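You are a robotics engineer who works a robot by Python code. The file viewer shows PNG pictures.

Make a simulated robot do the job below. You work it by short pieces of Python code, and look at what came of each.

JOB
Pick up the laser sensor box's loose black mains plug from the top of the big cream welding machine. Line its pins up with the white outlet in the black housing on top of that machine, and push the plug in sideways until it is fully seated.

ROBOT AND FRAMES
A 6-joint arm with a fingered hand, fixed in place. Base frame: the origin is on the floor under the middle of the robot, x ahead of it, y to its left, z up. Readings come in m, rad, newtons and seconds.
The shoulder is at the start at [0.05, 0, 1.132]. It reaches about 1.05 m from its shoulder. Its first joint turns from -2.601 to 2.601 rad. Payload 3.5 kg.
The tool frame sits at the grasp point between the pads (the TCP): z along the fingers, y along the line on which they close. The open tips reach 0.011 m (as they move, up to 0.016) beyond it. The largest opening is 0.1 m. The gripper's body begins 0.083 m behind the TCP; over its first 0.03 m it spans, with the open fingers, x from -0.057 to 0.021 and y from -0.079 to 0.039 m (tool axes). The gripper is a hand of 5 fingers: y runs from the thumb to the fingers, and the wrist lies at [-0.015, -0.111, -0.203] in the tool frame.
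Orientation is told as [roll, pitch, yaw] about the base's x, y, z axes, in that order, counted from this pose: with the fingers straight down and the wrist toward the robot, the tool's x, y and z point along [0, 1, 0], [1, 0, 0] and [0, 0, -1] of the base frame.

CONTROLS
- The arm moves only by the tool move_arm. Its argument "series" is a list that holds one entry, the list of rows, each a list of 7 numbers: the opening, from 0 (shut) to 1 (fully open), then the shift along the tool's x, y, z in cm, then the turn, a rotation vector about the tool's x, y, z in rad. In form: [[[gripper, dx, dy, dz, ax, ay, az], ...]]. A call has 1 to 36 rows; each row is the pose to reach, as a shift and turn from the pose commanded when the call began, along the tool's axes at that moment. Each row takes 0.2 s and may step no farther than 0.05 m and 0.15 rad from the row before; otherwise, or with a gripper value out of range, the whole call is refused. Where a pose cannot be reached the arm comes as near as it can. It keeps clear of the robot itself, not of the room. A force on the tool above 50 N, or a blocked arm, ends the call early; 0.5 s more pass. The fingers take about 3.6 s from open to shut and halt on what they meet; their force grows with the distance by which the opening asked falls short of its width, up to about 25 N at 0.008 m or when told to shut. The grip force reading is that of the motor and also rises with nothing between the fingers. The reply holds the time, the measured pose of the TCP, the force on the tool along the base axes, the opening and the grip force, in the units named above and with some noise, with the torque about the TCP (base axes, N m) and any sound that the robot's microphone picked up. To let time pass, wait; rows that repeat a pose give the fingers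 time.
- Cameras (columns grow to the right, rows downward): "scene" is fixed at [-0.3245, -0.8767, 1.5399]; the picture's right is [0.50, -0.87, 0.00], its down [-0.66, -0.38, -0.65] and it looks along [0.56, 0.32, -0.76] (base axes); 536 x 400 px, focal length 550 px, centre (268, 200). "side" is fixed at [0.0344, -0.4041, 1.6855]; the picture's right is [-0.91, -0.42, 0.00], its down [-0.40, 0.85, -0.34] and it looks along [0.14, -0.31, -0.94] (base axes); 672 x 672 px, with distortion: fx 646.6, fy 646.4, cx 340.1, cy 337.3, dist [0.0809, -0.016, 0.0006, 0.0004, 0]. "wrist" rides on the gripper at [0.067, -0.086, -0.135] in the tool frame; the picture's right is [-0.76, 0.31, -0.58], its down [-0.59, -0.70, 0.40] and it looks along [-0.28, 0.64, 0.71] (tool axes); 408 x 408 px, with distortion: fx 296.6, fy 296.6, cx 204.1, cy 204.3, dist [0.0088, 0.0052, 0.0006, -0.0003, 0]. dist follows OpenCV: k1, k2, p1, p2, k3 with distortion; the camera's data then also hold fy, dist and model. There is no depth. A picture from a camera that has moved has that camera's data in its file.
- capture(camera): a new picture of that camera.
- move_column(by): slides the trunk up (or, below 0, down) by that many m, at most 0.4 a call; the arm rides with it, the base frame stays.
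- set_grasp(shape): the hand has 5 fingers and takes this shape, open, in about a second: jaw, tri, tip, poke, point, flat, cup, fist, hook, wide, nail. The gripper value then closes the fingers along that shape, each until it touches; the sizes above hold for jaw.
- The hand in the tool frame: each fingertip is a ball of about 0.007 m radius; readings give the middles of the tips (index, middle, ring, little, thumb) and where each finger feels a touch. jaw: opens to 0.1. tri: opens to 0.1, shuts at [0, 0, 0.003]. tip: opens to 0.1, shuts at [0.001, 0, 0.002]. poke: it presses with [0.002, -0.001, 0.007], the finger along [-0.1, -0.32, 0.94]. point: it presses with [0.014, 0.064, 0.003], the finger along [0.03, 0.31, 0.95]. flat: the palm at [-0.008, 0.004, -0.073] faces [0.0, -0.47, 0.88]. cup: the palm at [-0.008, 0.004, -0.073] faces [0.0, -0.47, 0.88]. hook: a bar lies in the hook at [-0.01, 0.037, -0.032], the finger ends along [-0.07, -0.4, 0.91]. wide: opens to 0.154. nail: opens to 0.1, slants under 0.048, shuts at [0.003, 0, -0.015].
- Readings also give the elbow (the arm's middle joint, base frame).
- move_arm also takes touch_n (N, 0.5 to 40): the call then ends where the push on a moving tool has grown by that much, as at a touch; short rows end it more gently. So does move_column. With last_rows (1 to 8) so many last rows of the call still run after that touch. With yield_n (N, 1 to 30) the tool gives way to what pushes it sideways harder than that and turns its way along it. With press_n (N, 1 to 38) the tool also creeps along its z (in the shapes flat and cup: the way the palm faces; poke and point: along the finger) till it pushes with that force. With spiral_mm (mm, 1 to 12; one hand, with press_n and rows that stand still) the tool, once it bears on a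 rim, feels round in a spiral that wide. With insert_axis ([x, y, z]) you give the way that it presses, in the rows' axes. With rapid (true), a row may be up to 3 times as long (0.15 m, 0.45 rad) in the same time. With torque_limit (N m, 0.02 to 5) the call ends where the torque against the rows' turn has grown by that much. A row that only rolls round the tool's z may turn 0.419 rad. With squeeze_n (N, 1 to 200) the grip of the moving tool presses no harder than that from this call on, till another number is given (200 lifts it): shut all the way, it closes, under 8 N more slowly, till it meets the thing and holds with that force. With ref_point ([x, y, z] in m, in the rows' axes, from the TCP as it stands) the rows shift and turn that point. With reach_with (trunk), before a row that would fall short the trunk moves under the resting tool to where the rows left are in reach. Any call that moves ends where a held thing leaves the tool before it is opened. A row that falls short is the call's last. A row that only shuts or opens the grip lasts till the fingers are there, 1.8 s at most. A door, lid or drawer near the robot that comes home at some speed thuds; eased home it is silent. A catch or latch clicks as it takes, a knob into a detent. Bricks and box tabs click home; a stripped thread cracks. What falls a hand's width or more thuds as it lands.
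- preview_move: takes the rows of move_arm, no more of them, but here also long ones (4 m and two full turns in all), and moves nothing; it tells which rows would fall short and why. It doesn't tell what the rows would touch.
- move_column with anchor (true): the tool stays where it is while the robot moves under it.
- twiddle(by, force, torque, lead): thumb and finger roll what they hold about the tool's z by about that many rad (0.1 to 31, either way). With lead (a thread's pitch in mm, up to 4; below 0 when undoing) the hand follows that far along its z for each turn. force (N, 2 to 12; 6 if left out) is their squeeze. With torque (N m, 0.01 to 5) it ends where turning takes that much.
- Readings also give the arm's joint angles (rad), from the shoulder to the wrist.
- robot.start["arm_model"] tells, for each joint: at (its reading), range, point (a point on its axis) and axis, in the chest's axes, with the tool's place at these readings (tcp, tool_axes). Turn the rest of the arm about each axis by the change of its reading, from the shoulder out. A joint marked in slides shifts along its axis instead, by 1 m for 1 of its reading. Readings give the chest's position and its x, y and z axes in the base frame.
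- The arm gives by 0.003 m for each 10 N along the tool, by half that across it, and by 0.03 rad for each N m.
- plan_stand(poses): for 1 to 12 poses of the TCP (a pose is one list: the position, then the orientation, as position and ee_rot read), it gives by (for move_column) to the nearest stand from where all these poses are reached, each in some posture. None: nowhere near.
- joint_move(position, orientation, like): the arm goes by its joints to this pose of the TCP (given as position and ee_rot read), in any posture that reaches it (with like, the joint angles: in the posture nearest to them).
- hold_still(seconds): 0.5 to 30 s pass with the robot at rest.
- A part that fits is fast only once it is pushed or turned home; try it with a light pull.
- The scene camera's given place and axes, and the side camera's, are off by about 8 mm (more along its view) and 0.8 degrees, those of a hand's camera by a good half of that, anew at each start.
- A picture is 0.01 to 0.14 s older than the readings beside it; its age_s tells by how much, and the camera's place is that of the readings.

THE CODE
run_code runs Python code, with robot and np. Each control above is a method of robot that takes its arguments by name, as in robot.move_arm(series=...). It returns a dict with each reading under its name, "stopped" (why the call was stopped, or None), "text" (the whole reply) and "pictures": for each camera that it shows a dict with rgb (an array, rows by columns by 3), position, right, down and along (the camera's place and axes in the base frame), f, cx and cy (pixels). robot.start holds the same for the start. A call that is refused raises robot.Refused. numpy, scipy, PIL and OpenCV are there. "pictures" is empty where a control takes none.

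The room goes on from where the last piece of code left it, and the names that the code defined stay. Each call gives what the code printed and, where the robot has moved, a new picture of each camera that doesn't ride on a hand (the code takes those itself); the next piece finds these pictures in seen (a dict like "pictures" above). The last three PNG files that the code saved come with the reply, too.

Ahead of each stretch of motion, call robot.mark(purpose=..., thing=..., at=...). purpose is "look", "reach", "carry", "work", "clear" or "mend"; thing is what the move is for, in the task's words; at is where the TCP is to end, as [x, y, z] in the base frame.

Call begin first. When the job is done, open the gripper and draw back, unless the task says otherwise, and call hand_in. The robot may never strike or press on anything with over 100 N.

Request:
begin()

```text
The code runs in /workdir/runs/start0.
clock: 0.0
position: [0.329, -0.667, 1.0753]
ee_rot: [0.002, -0.001, 0.001]
contact_force: [-0.7, -0.5, 0.3]
torque: [0.0, -0.01, 0.0]
gripper_width: 0.1
finger_force: 0.1
shape: jaw
fingertips: [[0.006, 0.0552, 0.0], [-0.0111, 0.057, 0.005], [-0.0277, 0.0569, -0.0005], [-0.0437, 0.0528, -0.0212], [0.0, -0.0582, 0.0039]]
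joint angles: [1.33, 1.777, 0.0, 0.237, 0.625, -1.593, -1.257]
elbow: [0.1929, -0.5875, 1.2601]
trunk travel left (down, up): [-0.627, 0.083]
chest position: [0.0002, -0.0009, 1.1316]
chest axes: [[1.0, 0.0002, 0.0001], [-0.0002, 1.0, 0.001], [-0.0001, -0.001, 1.0]]
at 0 s; pictures: scene, side
```

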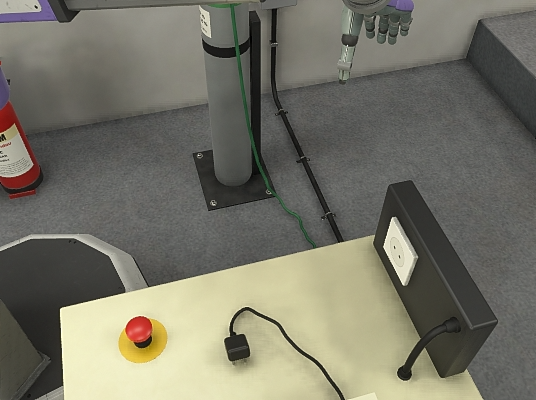

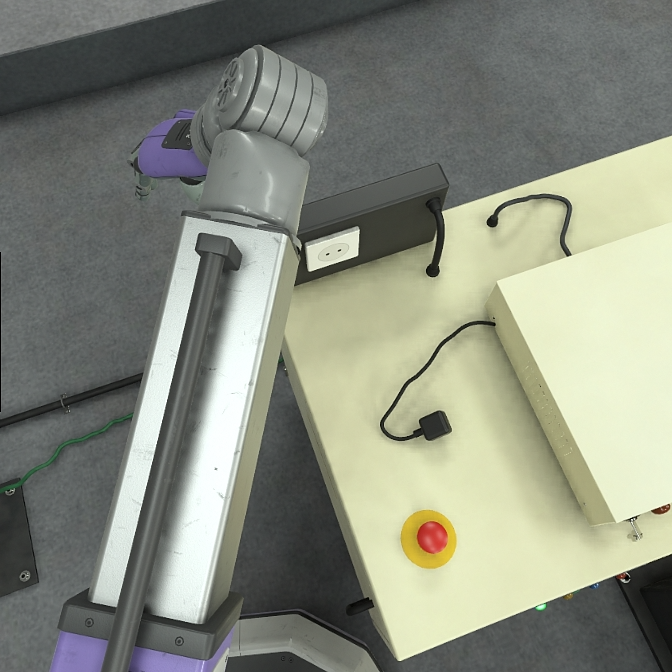

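```python
from PIL import Image
import cv2, json
s=robot.start
print(s.keys())
print(s['arm_model'])
for k,p in s['pictures'].items():
    print(k,{a:b for a,b in p.items() if a!='rgb'})
def crop(p,x0,y0,x1,y1,k,name):
    im=Image.fromarray(np.asarray(p['rgb'] if isinstance(p,dict) else p).astype(np.uint8)).crop((x0,y0,x1,y1))
    im=im.resize((int((x1-x0)*k),int((y1-y0)*k)),Image.BICUBIC); im.save(name); return im
P=s['pictures']
crop(P['scene'],200,295,300,385,9,'a.png')
crop(P['side'],380,380,480,470,9,'b.png')
w=robot.capture(camera='wrist')
print(w.keys())
W=w['pictures']['wrist']
print({a:b for a,b in W.items() if a!='rgb'})
crop(W,0,0,408,408,2,'c.png')
```

```text
dict_keys(['stopped', 'text', 'clock', 'position', 'ee_rot', 'contact_force', 'torque', 'gripper_width', 'finger_force', 'shape', 'fingertips', 'joint angles', 'elbow', 'trunk travel left (down, up)', 'chest position', 'chest axes', 'pictures', 'arm_model'])
{'at': [1.32977, 1.77709, 0.0, 0.23684, 0.6243, -1.59383, -1.25594], 'range': [[-2.56563, 2.56563], [0.66323, 2.40855], [0.0, 0.0], [0.0, 0.33161], [-2.86234, 2.86234], [-2.00713, 2.00713], [-3.00197, 3.00197]], 'point': [[0.0501, 0.001, -0.1297], [0.0502, 0.0011, 0.0003], [0.1343, -0.341, 0.0743], [0.1942, -0.585, 0.1271], [0.1942, -0.585, 0.1271], [0.2176, -0.6801, 0.1477], [0.2567, -0.6801, 0.0958]], 'axis': [[-0.0001, -0.001, -1.0], [-0.9711, -0.2386, 0.0004], [0.0, 0.0, 0.0], [0.2336, -0.9503, 0.2056], [0.2336, -0.9503, 0.2056], [-0.7595, -0.3104, -0.5717], [0.6016, -0.0007, -0.7988]], 'slides': [False, False, False, True, False, False, False], 'tcp': [0.3288, -0.6653, -0.0553], 'tool_axes': [[-0.0001, 1.0, -0.001], [1.0, 0.0001, -0.0002], [-0.0002, -0.001, -1.0]]}
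scene {'position': array([-0.3245, -0.8767,  1.5399]), 'right': array([ 0.4959, -0.8684,  0.    ]), 'down': array([-0.662 , -0.378 , -0.6472]), 'along': array([ 0.562 ,  0.3209, -0.7623]), 'f': 549.5, 'cx': 268.0, 'cy': 200.0, 'age_s': 0.032}
wrist {'position': array([ 0.2425, -0.6007,  1.2102]), 'right': array([ 0.307 , -0.7565,  0.5775]), 'down': array([-0.702 , -0.5897, -0.3992]), 'along': array([ 0.6426, -0.2828, -0.7121]), 'f': 296.6, 'cx': 204.1, 'cy': 204.3, 'fy': 296.6, 'dist': array([ 0.0088,  0.0052,  0.0006, -0.0003,  0.    ]), 'model': 'radial', 'age_s': 0.02}
side {'position': array([ 0.0344, -0.4041,  1.6855]), 'right': array([-0.9056, -0.4241,  0.    ]), 'down': array([-0.3989,  0.8518, -0.3397]), 'along': array([ 0.1441, -0.3076, -0.9405]), 'f': 646.6, 'cx': 340.1, 'cy': 337.3, 'fy': 646.4, 'dist': array([ 0.0809, -0.016 ,  0.0006,  0.0004,  0.    ]), 'model': 'radial', 'age_s': 0.017}
dict_keys(['stopped', 'text', 'taken', 'pictures'])
{'position': array([ 0.2425, -0.6007,  1.2102]), 'right': array([ 0.307 , -0.7565,  0.5775]), 'down': array([-0.702 , -0.5897, -0.3992]), 'along': array([ 0.6426, -0.2828, -0.7121]), 'f': 296.6, 'cx': 204.1, 'cy': 204.3, 'fy': 296.6, 'dist': array([ 0.0088,  0.0052,  0.0006, -0.0003,  0.    ]), 'model': 'radial', 'age_s': 0.02}
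at 0 s; pictures: a.png, b.png, c.png
```

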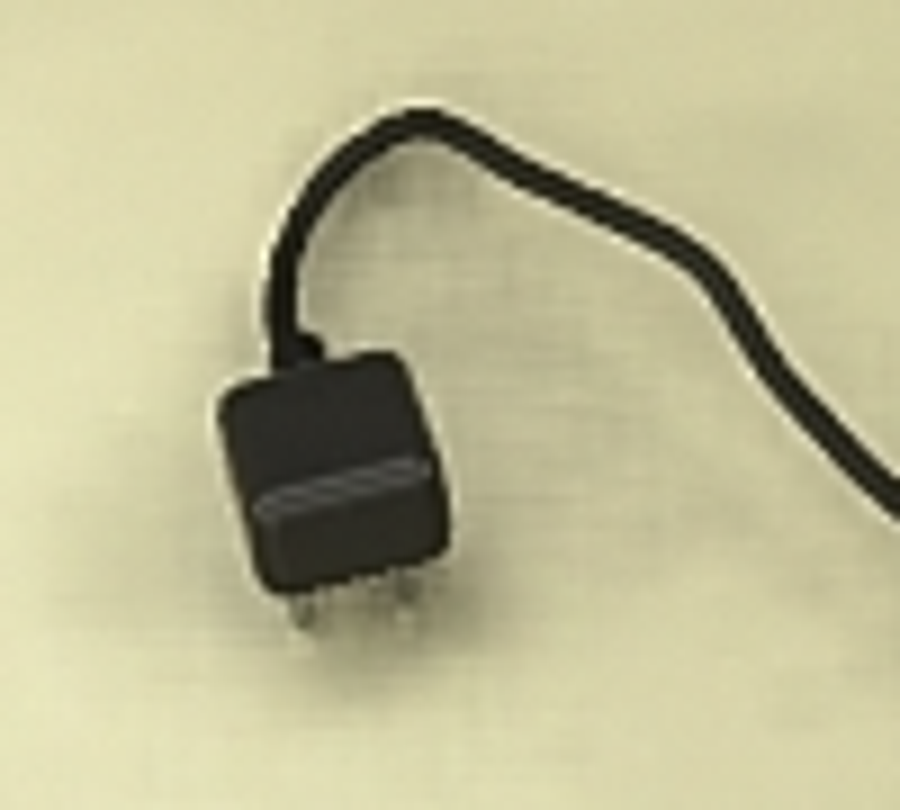

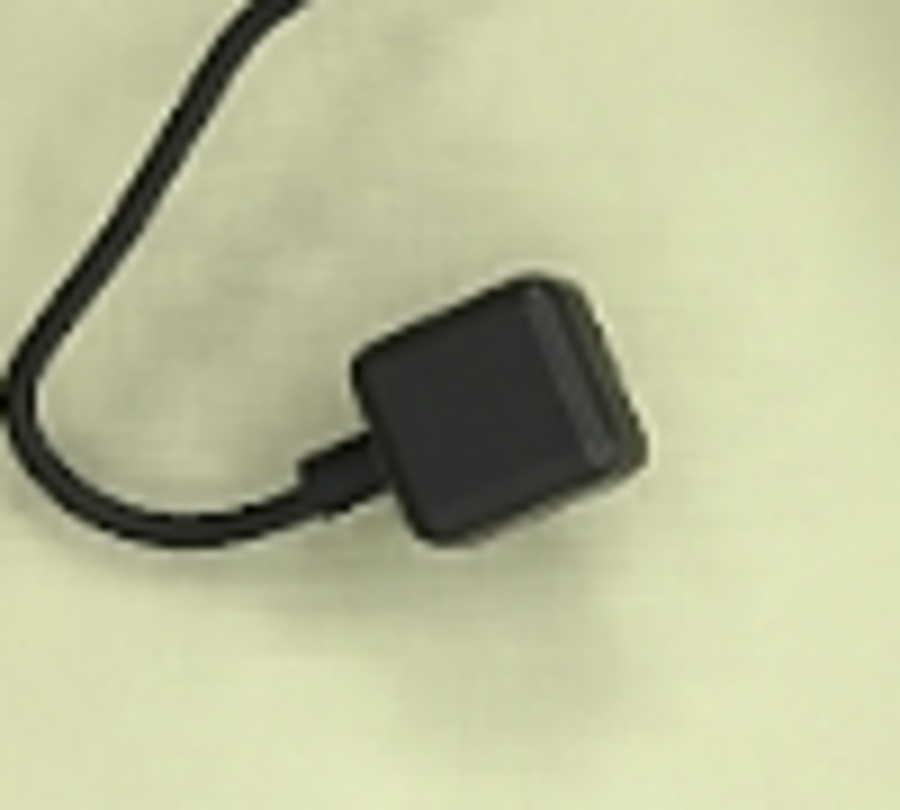

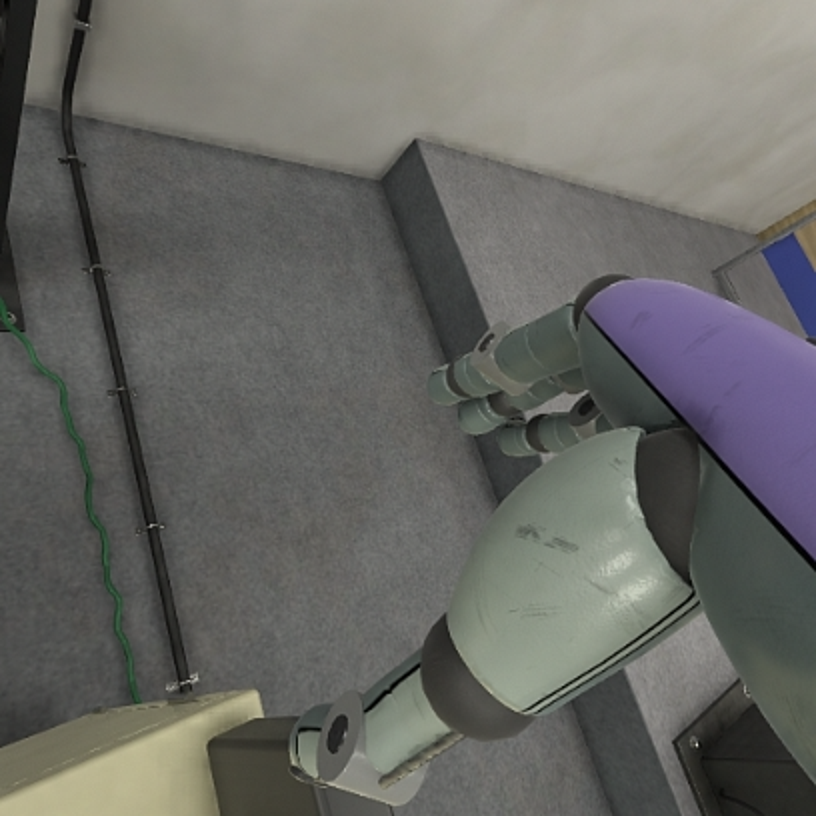

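```python
def avg(cam,n=12):
    ims=[];p=None
    for i in range(n):
        p=robot.capture(camera=cam)['pictures'][cam]; ims.append(np.asarray(p['rgb']).astype(float))
    q=dict(p); q['rgb']=np.mean(ims,0); q['sd']=np.std(ims,0).mean(); return q
SC=avg('scene'); SD=avg('side')
print(SC['sd'],SD['sd'])
def cropg(p,x0,y0,x1,y1,k,name,step=10,gam=1.0,pts=None):
    a=np.asarray(p['rgb'] if isinstance(p,dict) else p).astype(np.float32)[y0:y1,x0:x1]
    a=255*(np.clip(a,0,255)/255)**gam
    a=cv2.resize(a,None,fx=k,fy=k,interpolation=cv2.INTER_CUBIC).clip(0,255).astype(np.uint8).copy()
    if step:
        for x in range((x0//step+1)*step,x1,step):
            X=int((x-x0+0.5)*k); cv2.line(a,(X,0),(X,8),(255,0,0),1); cv2.putText(a,str(x),(X-12,20),0,0.4,(255,0,0),1)
        for y in range((y0//step+1)*step,y1,step):
            Y=int((y-y0+0.5)*k); cv2.line(a,(0,Y),(8,Y),(255,0,0),1); cv2.putText(a,str(y),(10,Y+4),0,0.4,(255,0,0),1)
    if pts is not None:
        for u,v in pts:
            cv2.circle(a,(int((u-x0+0.5)*k),int((v-y0+0.5)*k)),2,(255,0,255),-1)
    Image.fromarray(a).save(name)
cropg(SC,210,315,270,380,14,'a.png',gam=0.8)
cropg(SC,365,175,455,300,8,'b.png')
cropg(SD,290,210,380,290,11,'c.png')
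```

```text
0.7164829997305091 0.7178284051336529
at 0 s; pictures: a.png, b.png, c.png
```

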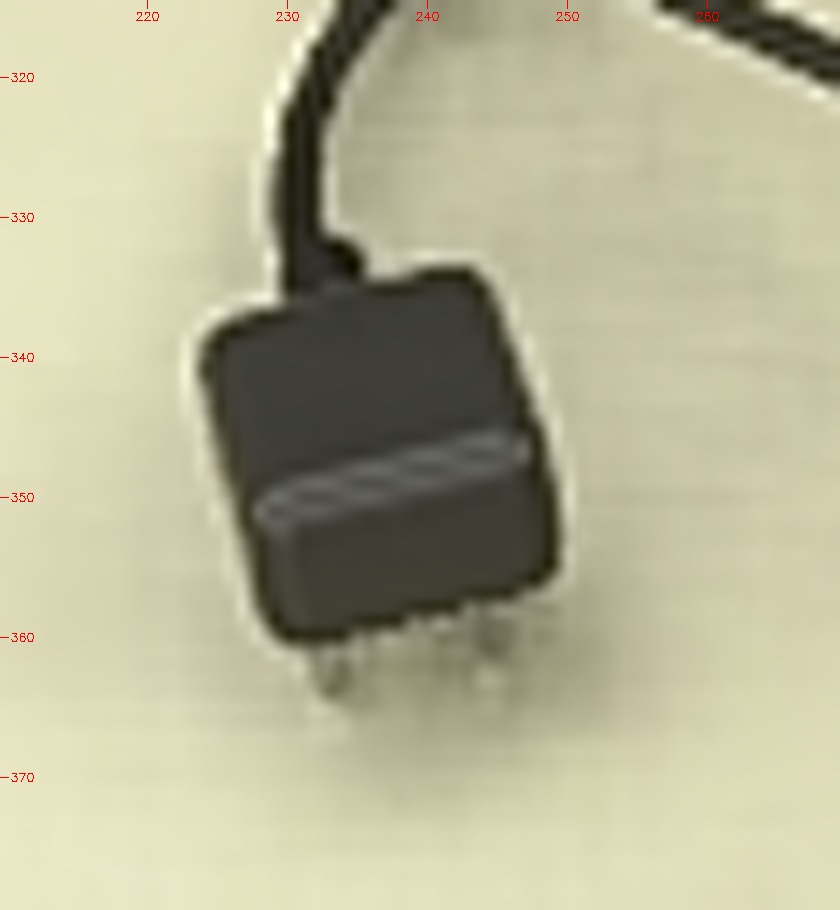

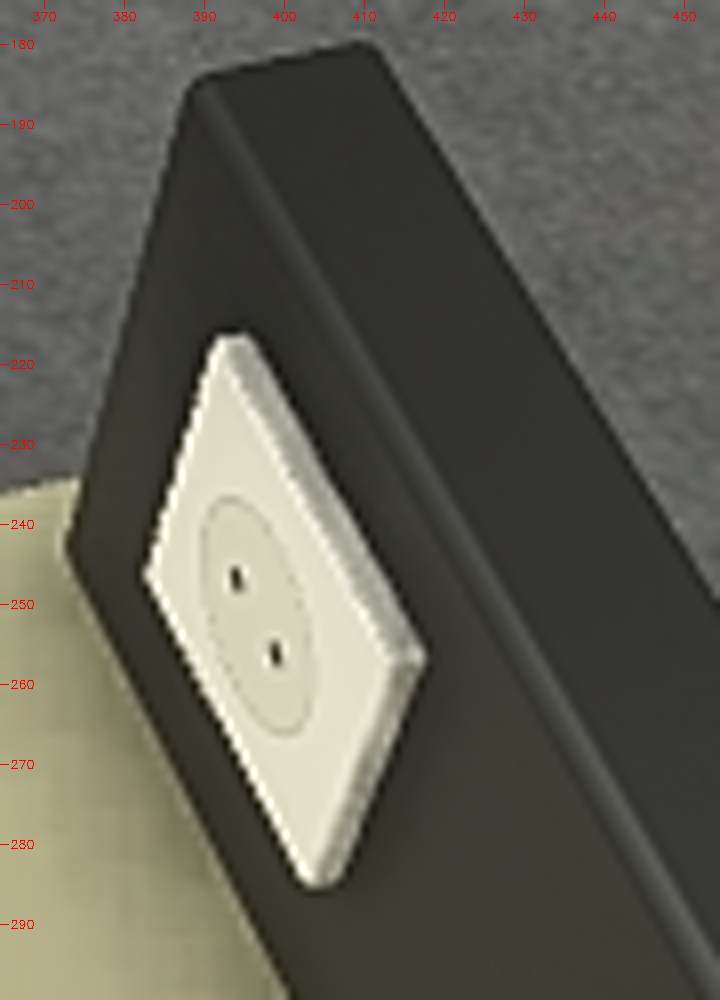

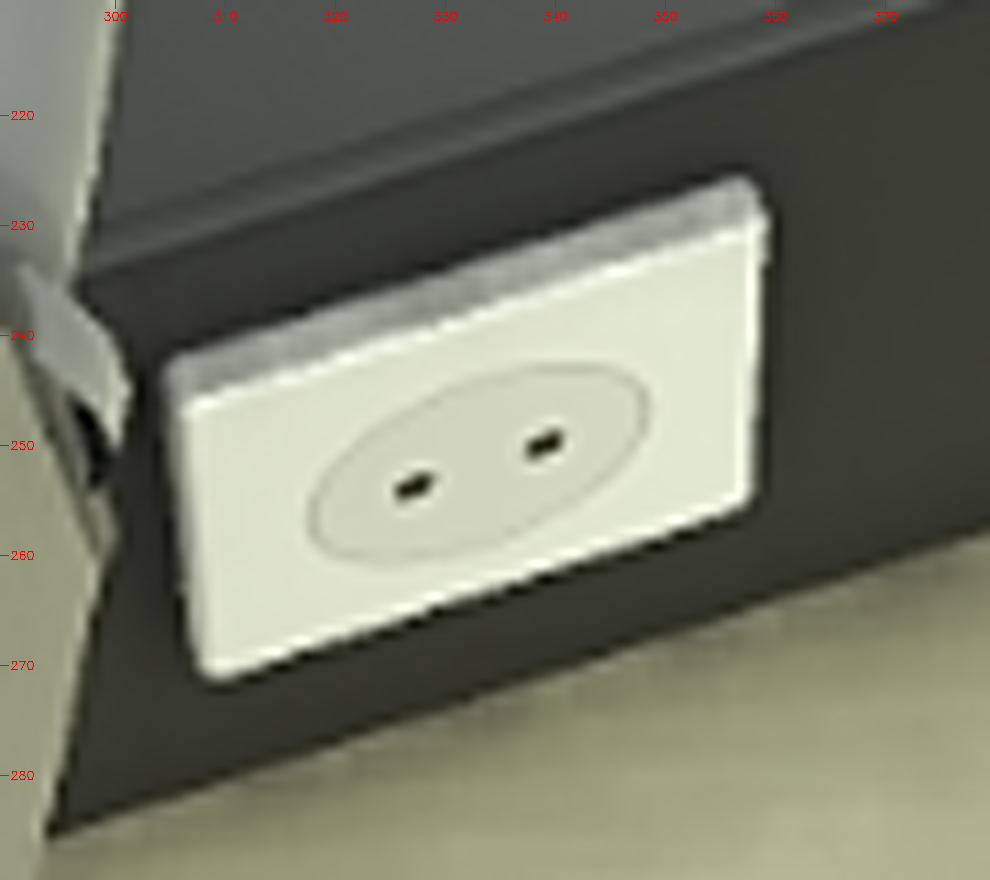

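```python
from scipy.spatial.transform import Rotation as Rot
from scipy.optimize import least_squares
np.set_printoptions(precision=4,suppress=True,linewidth=160)
def KD(c):
    K=np.array([[c['f'],0,c['cx']],[0,c.get('fy',c['f']),c['cy']],[0,0,1.]]); D=np.array(c.get('dist',np.zeros(5)),float); return K,D
def RC(c):
    M=np.array([c['right'],c['down'],c['along']],float).T
    u,_,vt=np.linalg.svd(M); return u@vt
def ray(c,uv):
    K,D=KD(c); n=cv2.undistortPoints(np.array([[uv]],float),K,D)[0,0]
    d=RC(c)@np.array([n[0],n[1],1]); return np.array(c['position'],float),d/np.linalg.norm(d)
def proj(c,X):
    K,D=KD(c); X=np.atleast_2d(np.array(X,float)); Y=(X-c['position'])@RC(c)
    return cv2.projectPoints(Y,np.zeros(3),np.zeros(3),K,D)[0][:,0]
def tri(obs):
    A=np.zeros((3,3));b=np.zeros(3);rs=[]
    for c,uv in obs:
        o,d=ray(c,uv);M=np.eye(3)-np.outer(d,d);A+=M;b+=M@o;rs.append((o,M))
    X=np.linalg.solve(A,b);return X,[round(float(np.linalg.norm(M@(X-o))),4) for o,M in rs]
def onz(c,uv,z):
    o,d=ray(c,uv);return o+d*(z-o[2])/d[2]
pairs={'holeA':((394,246.9),(327.1,253.8)),'holeB':((398.9,256.2),(339,249.9)),
'button':((138.6,327.5),(432.4,537.3)),'plugtop':((235.6,342),(432.7,424.5)),'corner':((60.5,308),(398,660.5)),
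'grom':((404,374),(432.5,271)),'grom2':((453,325),(434,204)),'hcorner':((477,328),(448,187)),'yellow':((143.5,339.5),(428.7,539.4))}
for k,(a,b) in pairs.items(): print(k,*tri([(SC,a),(SD,b)]))
cropg(SD,400,390,480,460,12,'a.png',gam=0.8)
cropg(SC,0,150,536,400,2.5,'b.png',step=20)
cropg(SD,272,130,672,672,2,'c.png',step=20)
```

```text
holeA [ 0.239  -0.8001  0.805 ] [0.0069, 0.0069]
holeB [ 0.2255 -0.8137  0.805 ] [0.0069, 0.0069]
button [-0.0656 -0.4973  0.7426] [0.0051, 0.0051]
plugtop [-0.0076 -0.6437  0.7387] [0.0062, 0.0062]
corner [-0.0877 -0.3357  0.6962] [0.0061, 0.0061]
grom [ 0.0906 -0.8921  0.7052] [0.0058, 0.0058]
grom2 [ 0.1224 -0.924   0.8451] [0.0054, 0.0054]
hcorner [ 0.1156 -0.949   0.8672] [0.0008, 0.0008]
yellow [-0.0656 -0.4971  0.6999] [0.0045, 0.0045]
at 0 s; pictures: a.png, b.png, c.png
```

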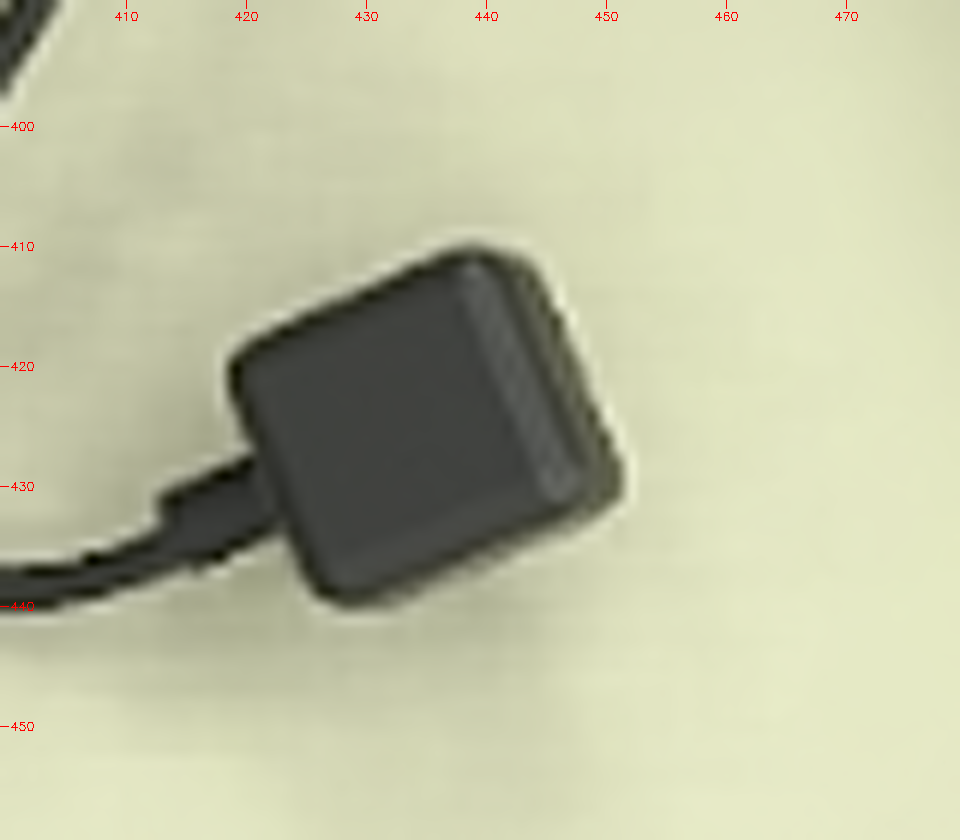

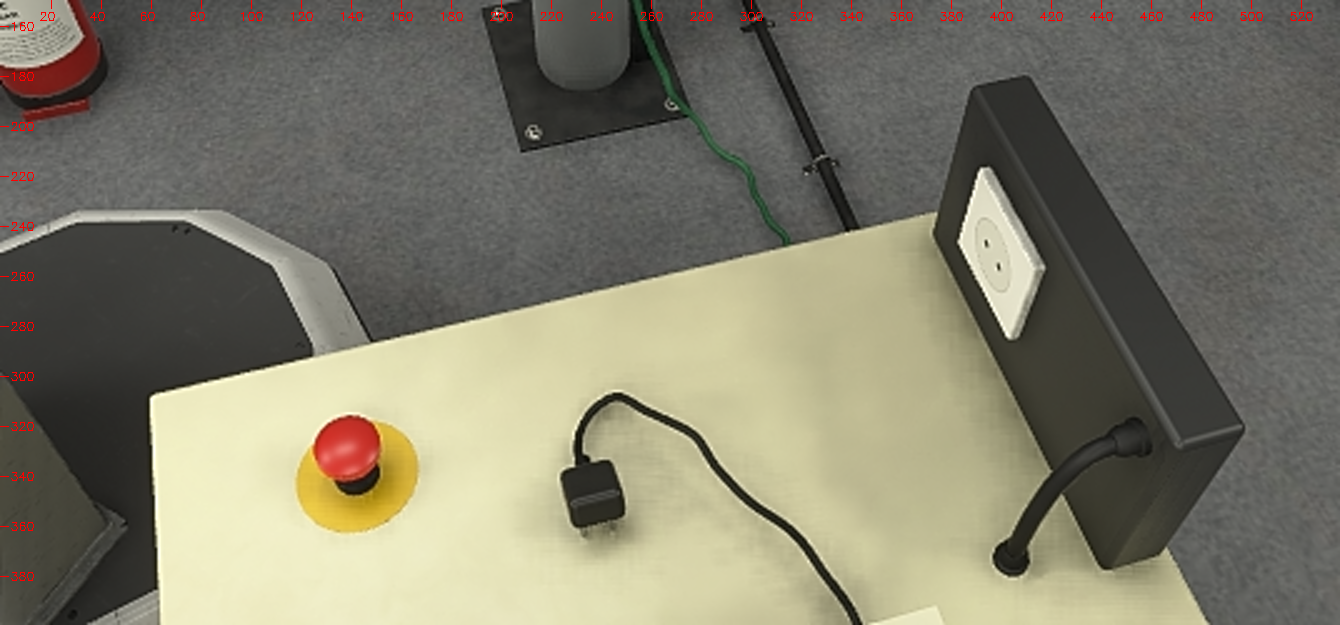

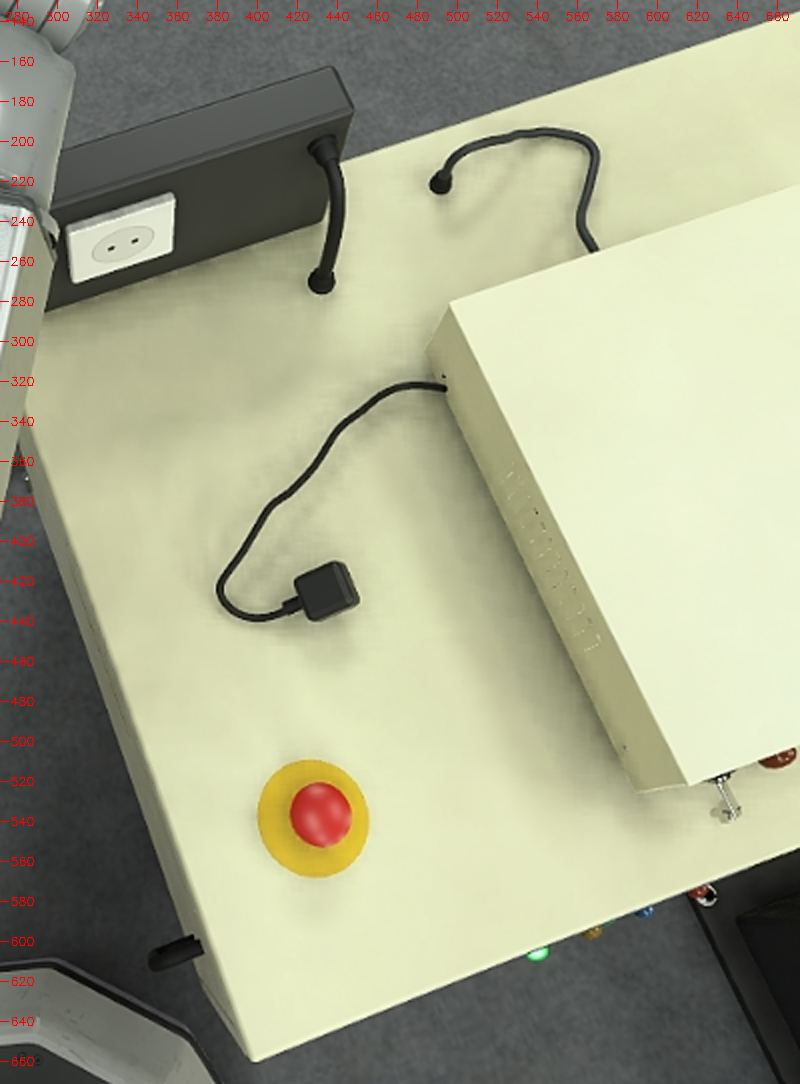

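```python
SC=avg('scene',30); SD=avg('side',30)
def stretch(p,lo,hi): return np.clip((np.asarray(p['rgb']).astype(float)-lo)/(hi-lo),0,1)*255
cropg(stretch(SD,140,235),400,390,490,470,10,'a.png')
cropg(stretch(SC,90,220),212,325,266,380,16,'b.png',step=5)
cropg(stretch(SD,10,90),405,400,460,450,12,'c1.png',step=5)
cropg(stretch(SC,10,90),212,322,267,372,12,'c2.png',step=5)
Image.fromarray(np.hstack([np.array(Image.open('c1.png')),np.array(Image.open('c2.png'))])).save('c.png')
import os; os.remove('c1.png'); os.remove('c2.png')
```

```text
at 0 s; pictures: a.png, b.png, c.png
```

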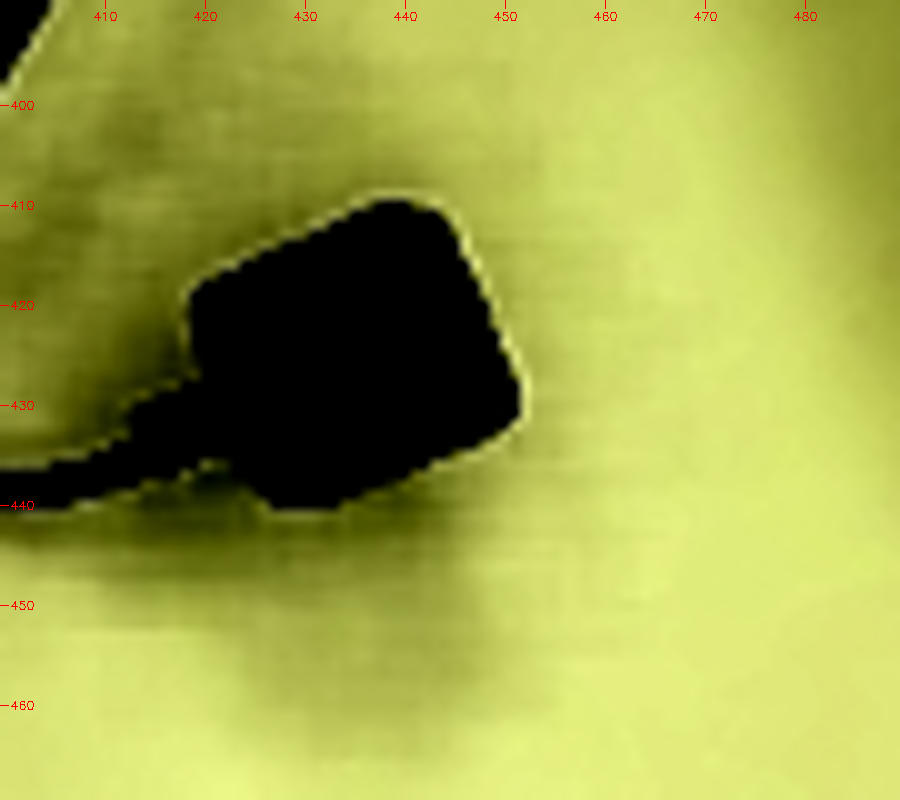

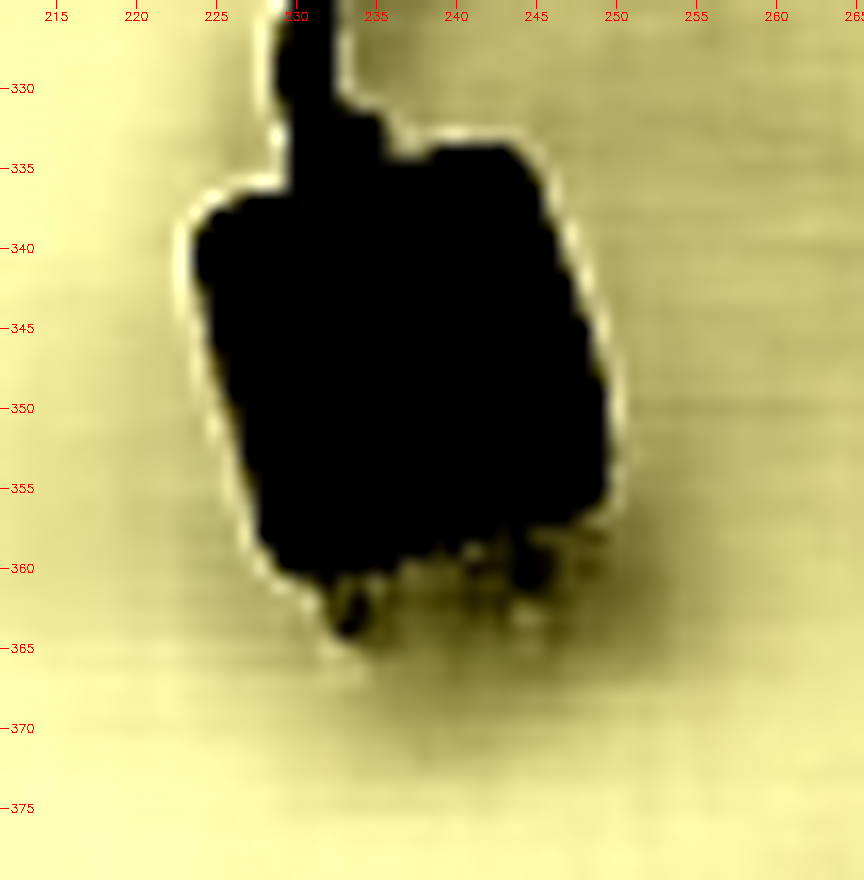

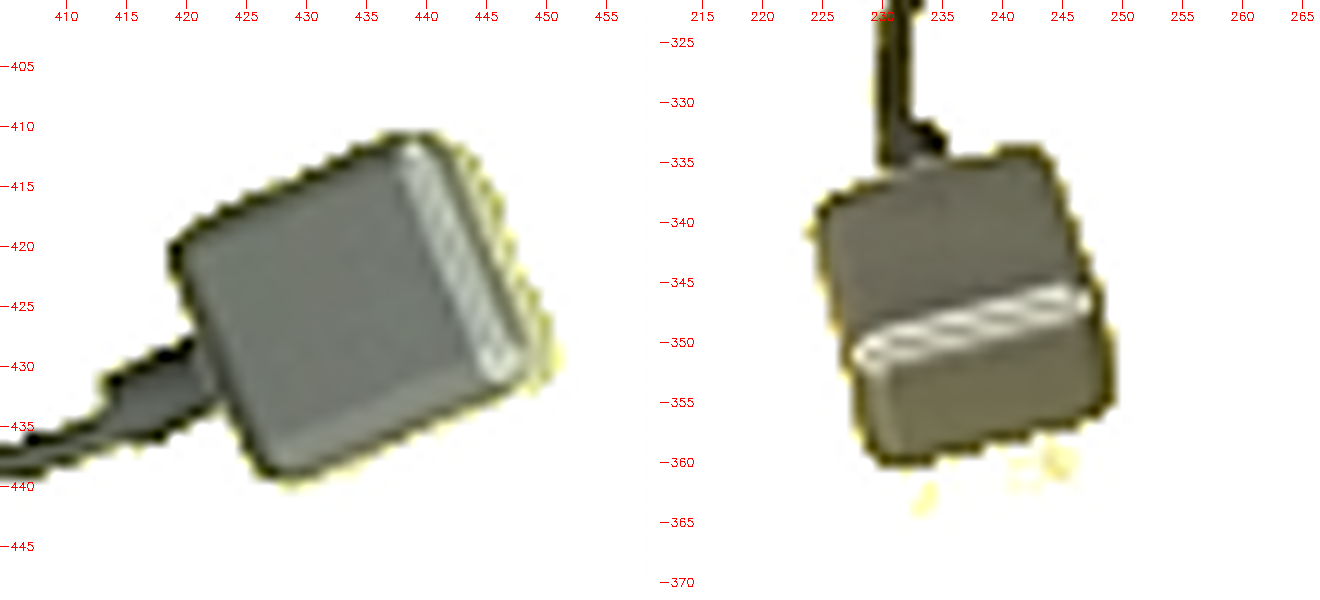

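```python
W0=avg('wrist',10)
def cat(names,out,ax=1):
    ims=[np.array(Image.open(n)) for n in names]
    H=max(i.shape[0] for i in ims);Wd=max(i.shape[1] for i in ims)
    ims=[np.pad(i,((0,H-i.shape[0] if ax==1 else 0),(0,Wd-i.shape[1] if ax==0 else 0),(0,0))) for i in ims]
    for n in names: os.remove(n)
    Image.fromarray(np.concatenate(ims,ax)).save(out)
cropg(SC,325,0,425,95,7,'t1.png');cropg(SD,115,125,215,220,7,'t2.png');cat(['t1.png','t2.png'],'a.png')
cropg(SC,185,95,350,250,6,'b.png')
cropg(SD,0,380,110,600,4.5,'c.png')
```

```text
at 0 s; pictures: a.png, b.png, c.png
```

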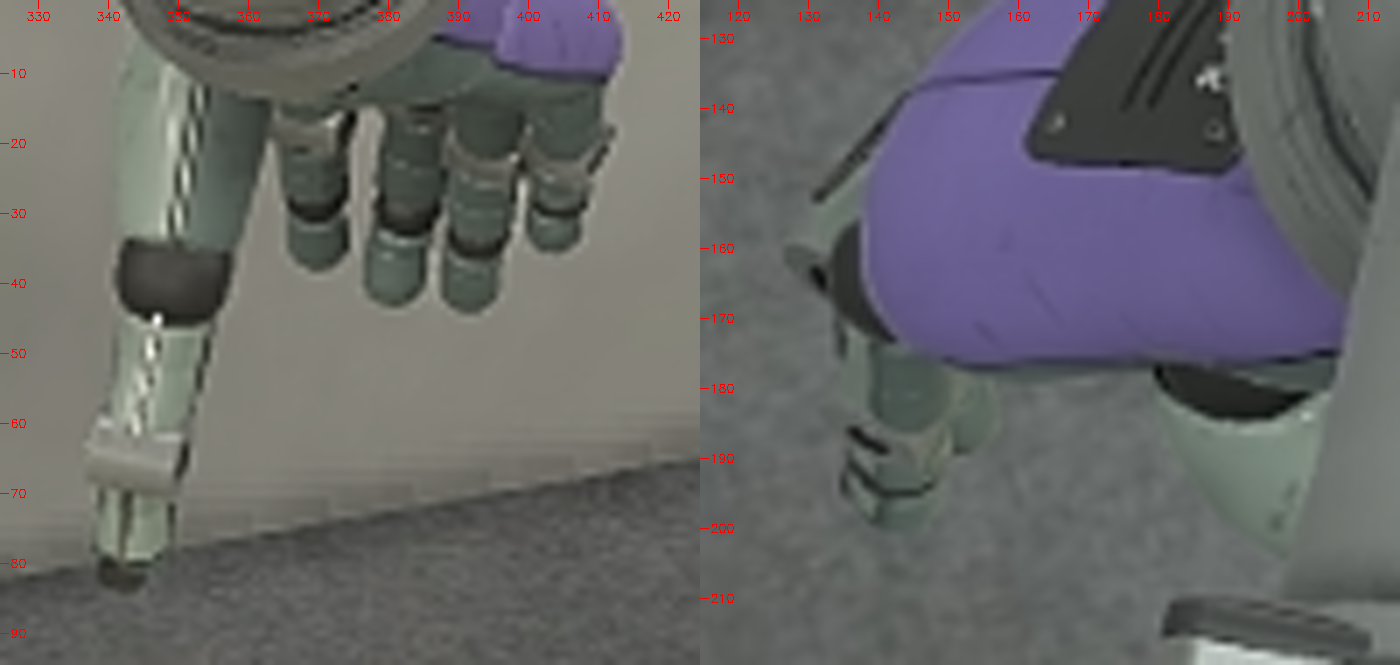

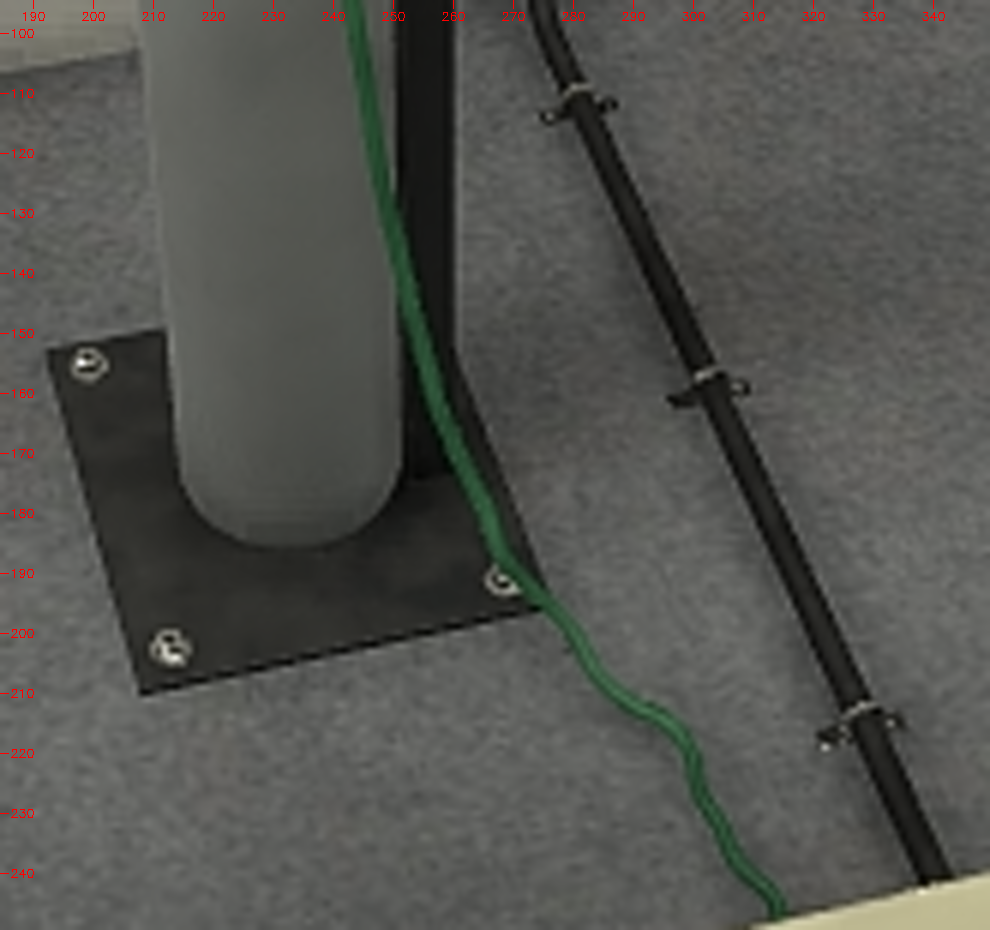

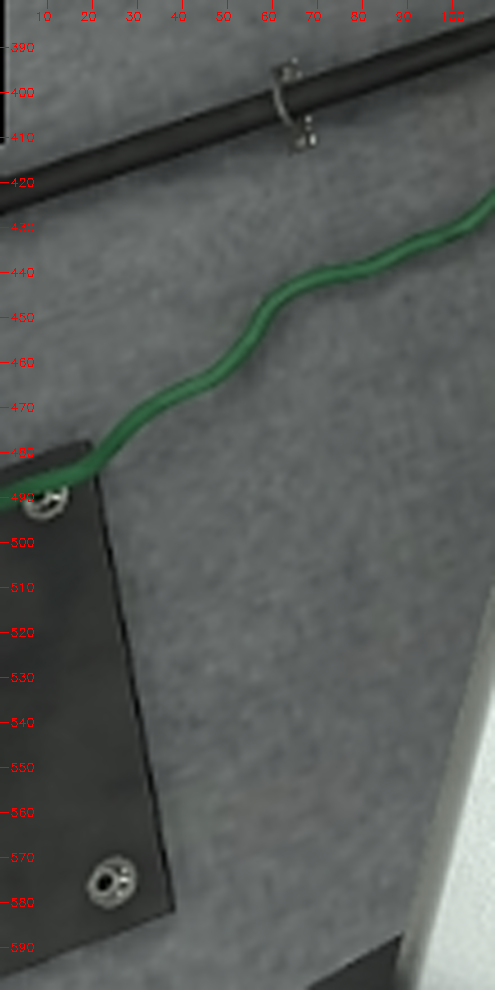

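```python
R0=np.array([[0,1,0],[1,0,0],[0,0,-1.]]).T
def Rt(e): return Rot.from_euler('xyz',e).as_matrix()@R0
def eul(R): return Rot.from_matrix(R@R0.T).as_euler('xyz')
def tips(r): return np.array(r['position'])+np.array(r['fingertips'])@Rt(r['ee_rot']).T
T0=tips(s)
print(proj(SC,T0),proj(SD,T0),proj(W0,T0),sep='\n')
def dark_centroid(c,uv,r=3):
    g=np.asarray(c['rgb']).mean(2);x,y=int(round(uv[0])),int(round(uv[1]));w=g[y-r:y+r+1,x-r:x+r+1]
    m=np.clip(np.median(w)-10-w,0,None);Y,X=np.mgrid[y-r:y+r+1,x-r:x+r+1];return (X*m).sum()/m.sum(),(Y*m).sum()/m.sum()
for k in('holeA','holeB'): print(k,dark_centroid(SC,pairs[k][0]),dark_centroid(SD,pairs[k][1]))
cropg(W0,0,300,200,408,6,'a.png')
cropg(W0,190,150,310,250,8,'b.png')
cropg(SC,50,295,180,375,6,'t1.png');cropg(SD,380,500,470,672,5,'t2.png');cat(['t1.png','t2.png'],'c.png')
```

```text
[[377.7185  32.7626]
 [388.338   38.3313]
 [399.4919  38.3251]
 [411.6575  30.3649]
 [349.9035  76.8644]]
[[147.1322 197.1307]
 [155.0289 186.7268]
 [161.4727 172.0425]
 [167.2981 150.4875]
 [244.0344 234.6303]]
[[220.3911 189.608 ]
 [234.3462 205.2677]
 [255.9585 215.8871]
 [292.8597 222.667 ]
 [157.3509 368.1466]]
holeA (np.float64(394.12923366616286), np.float64(247.00344391863428)) (np.float64(327.2010401568761), np.float64(253.7701423821298))
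holeB (np.float64(398.9909899115765), np.float64(256.2821164122595)) (np.float64(339.02094696861525), np.float64(249.95453636804976))
at 0 s; pictures: a.png, b.png, c.png
```

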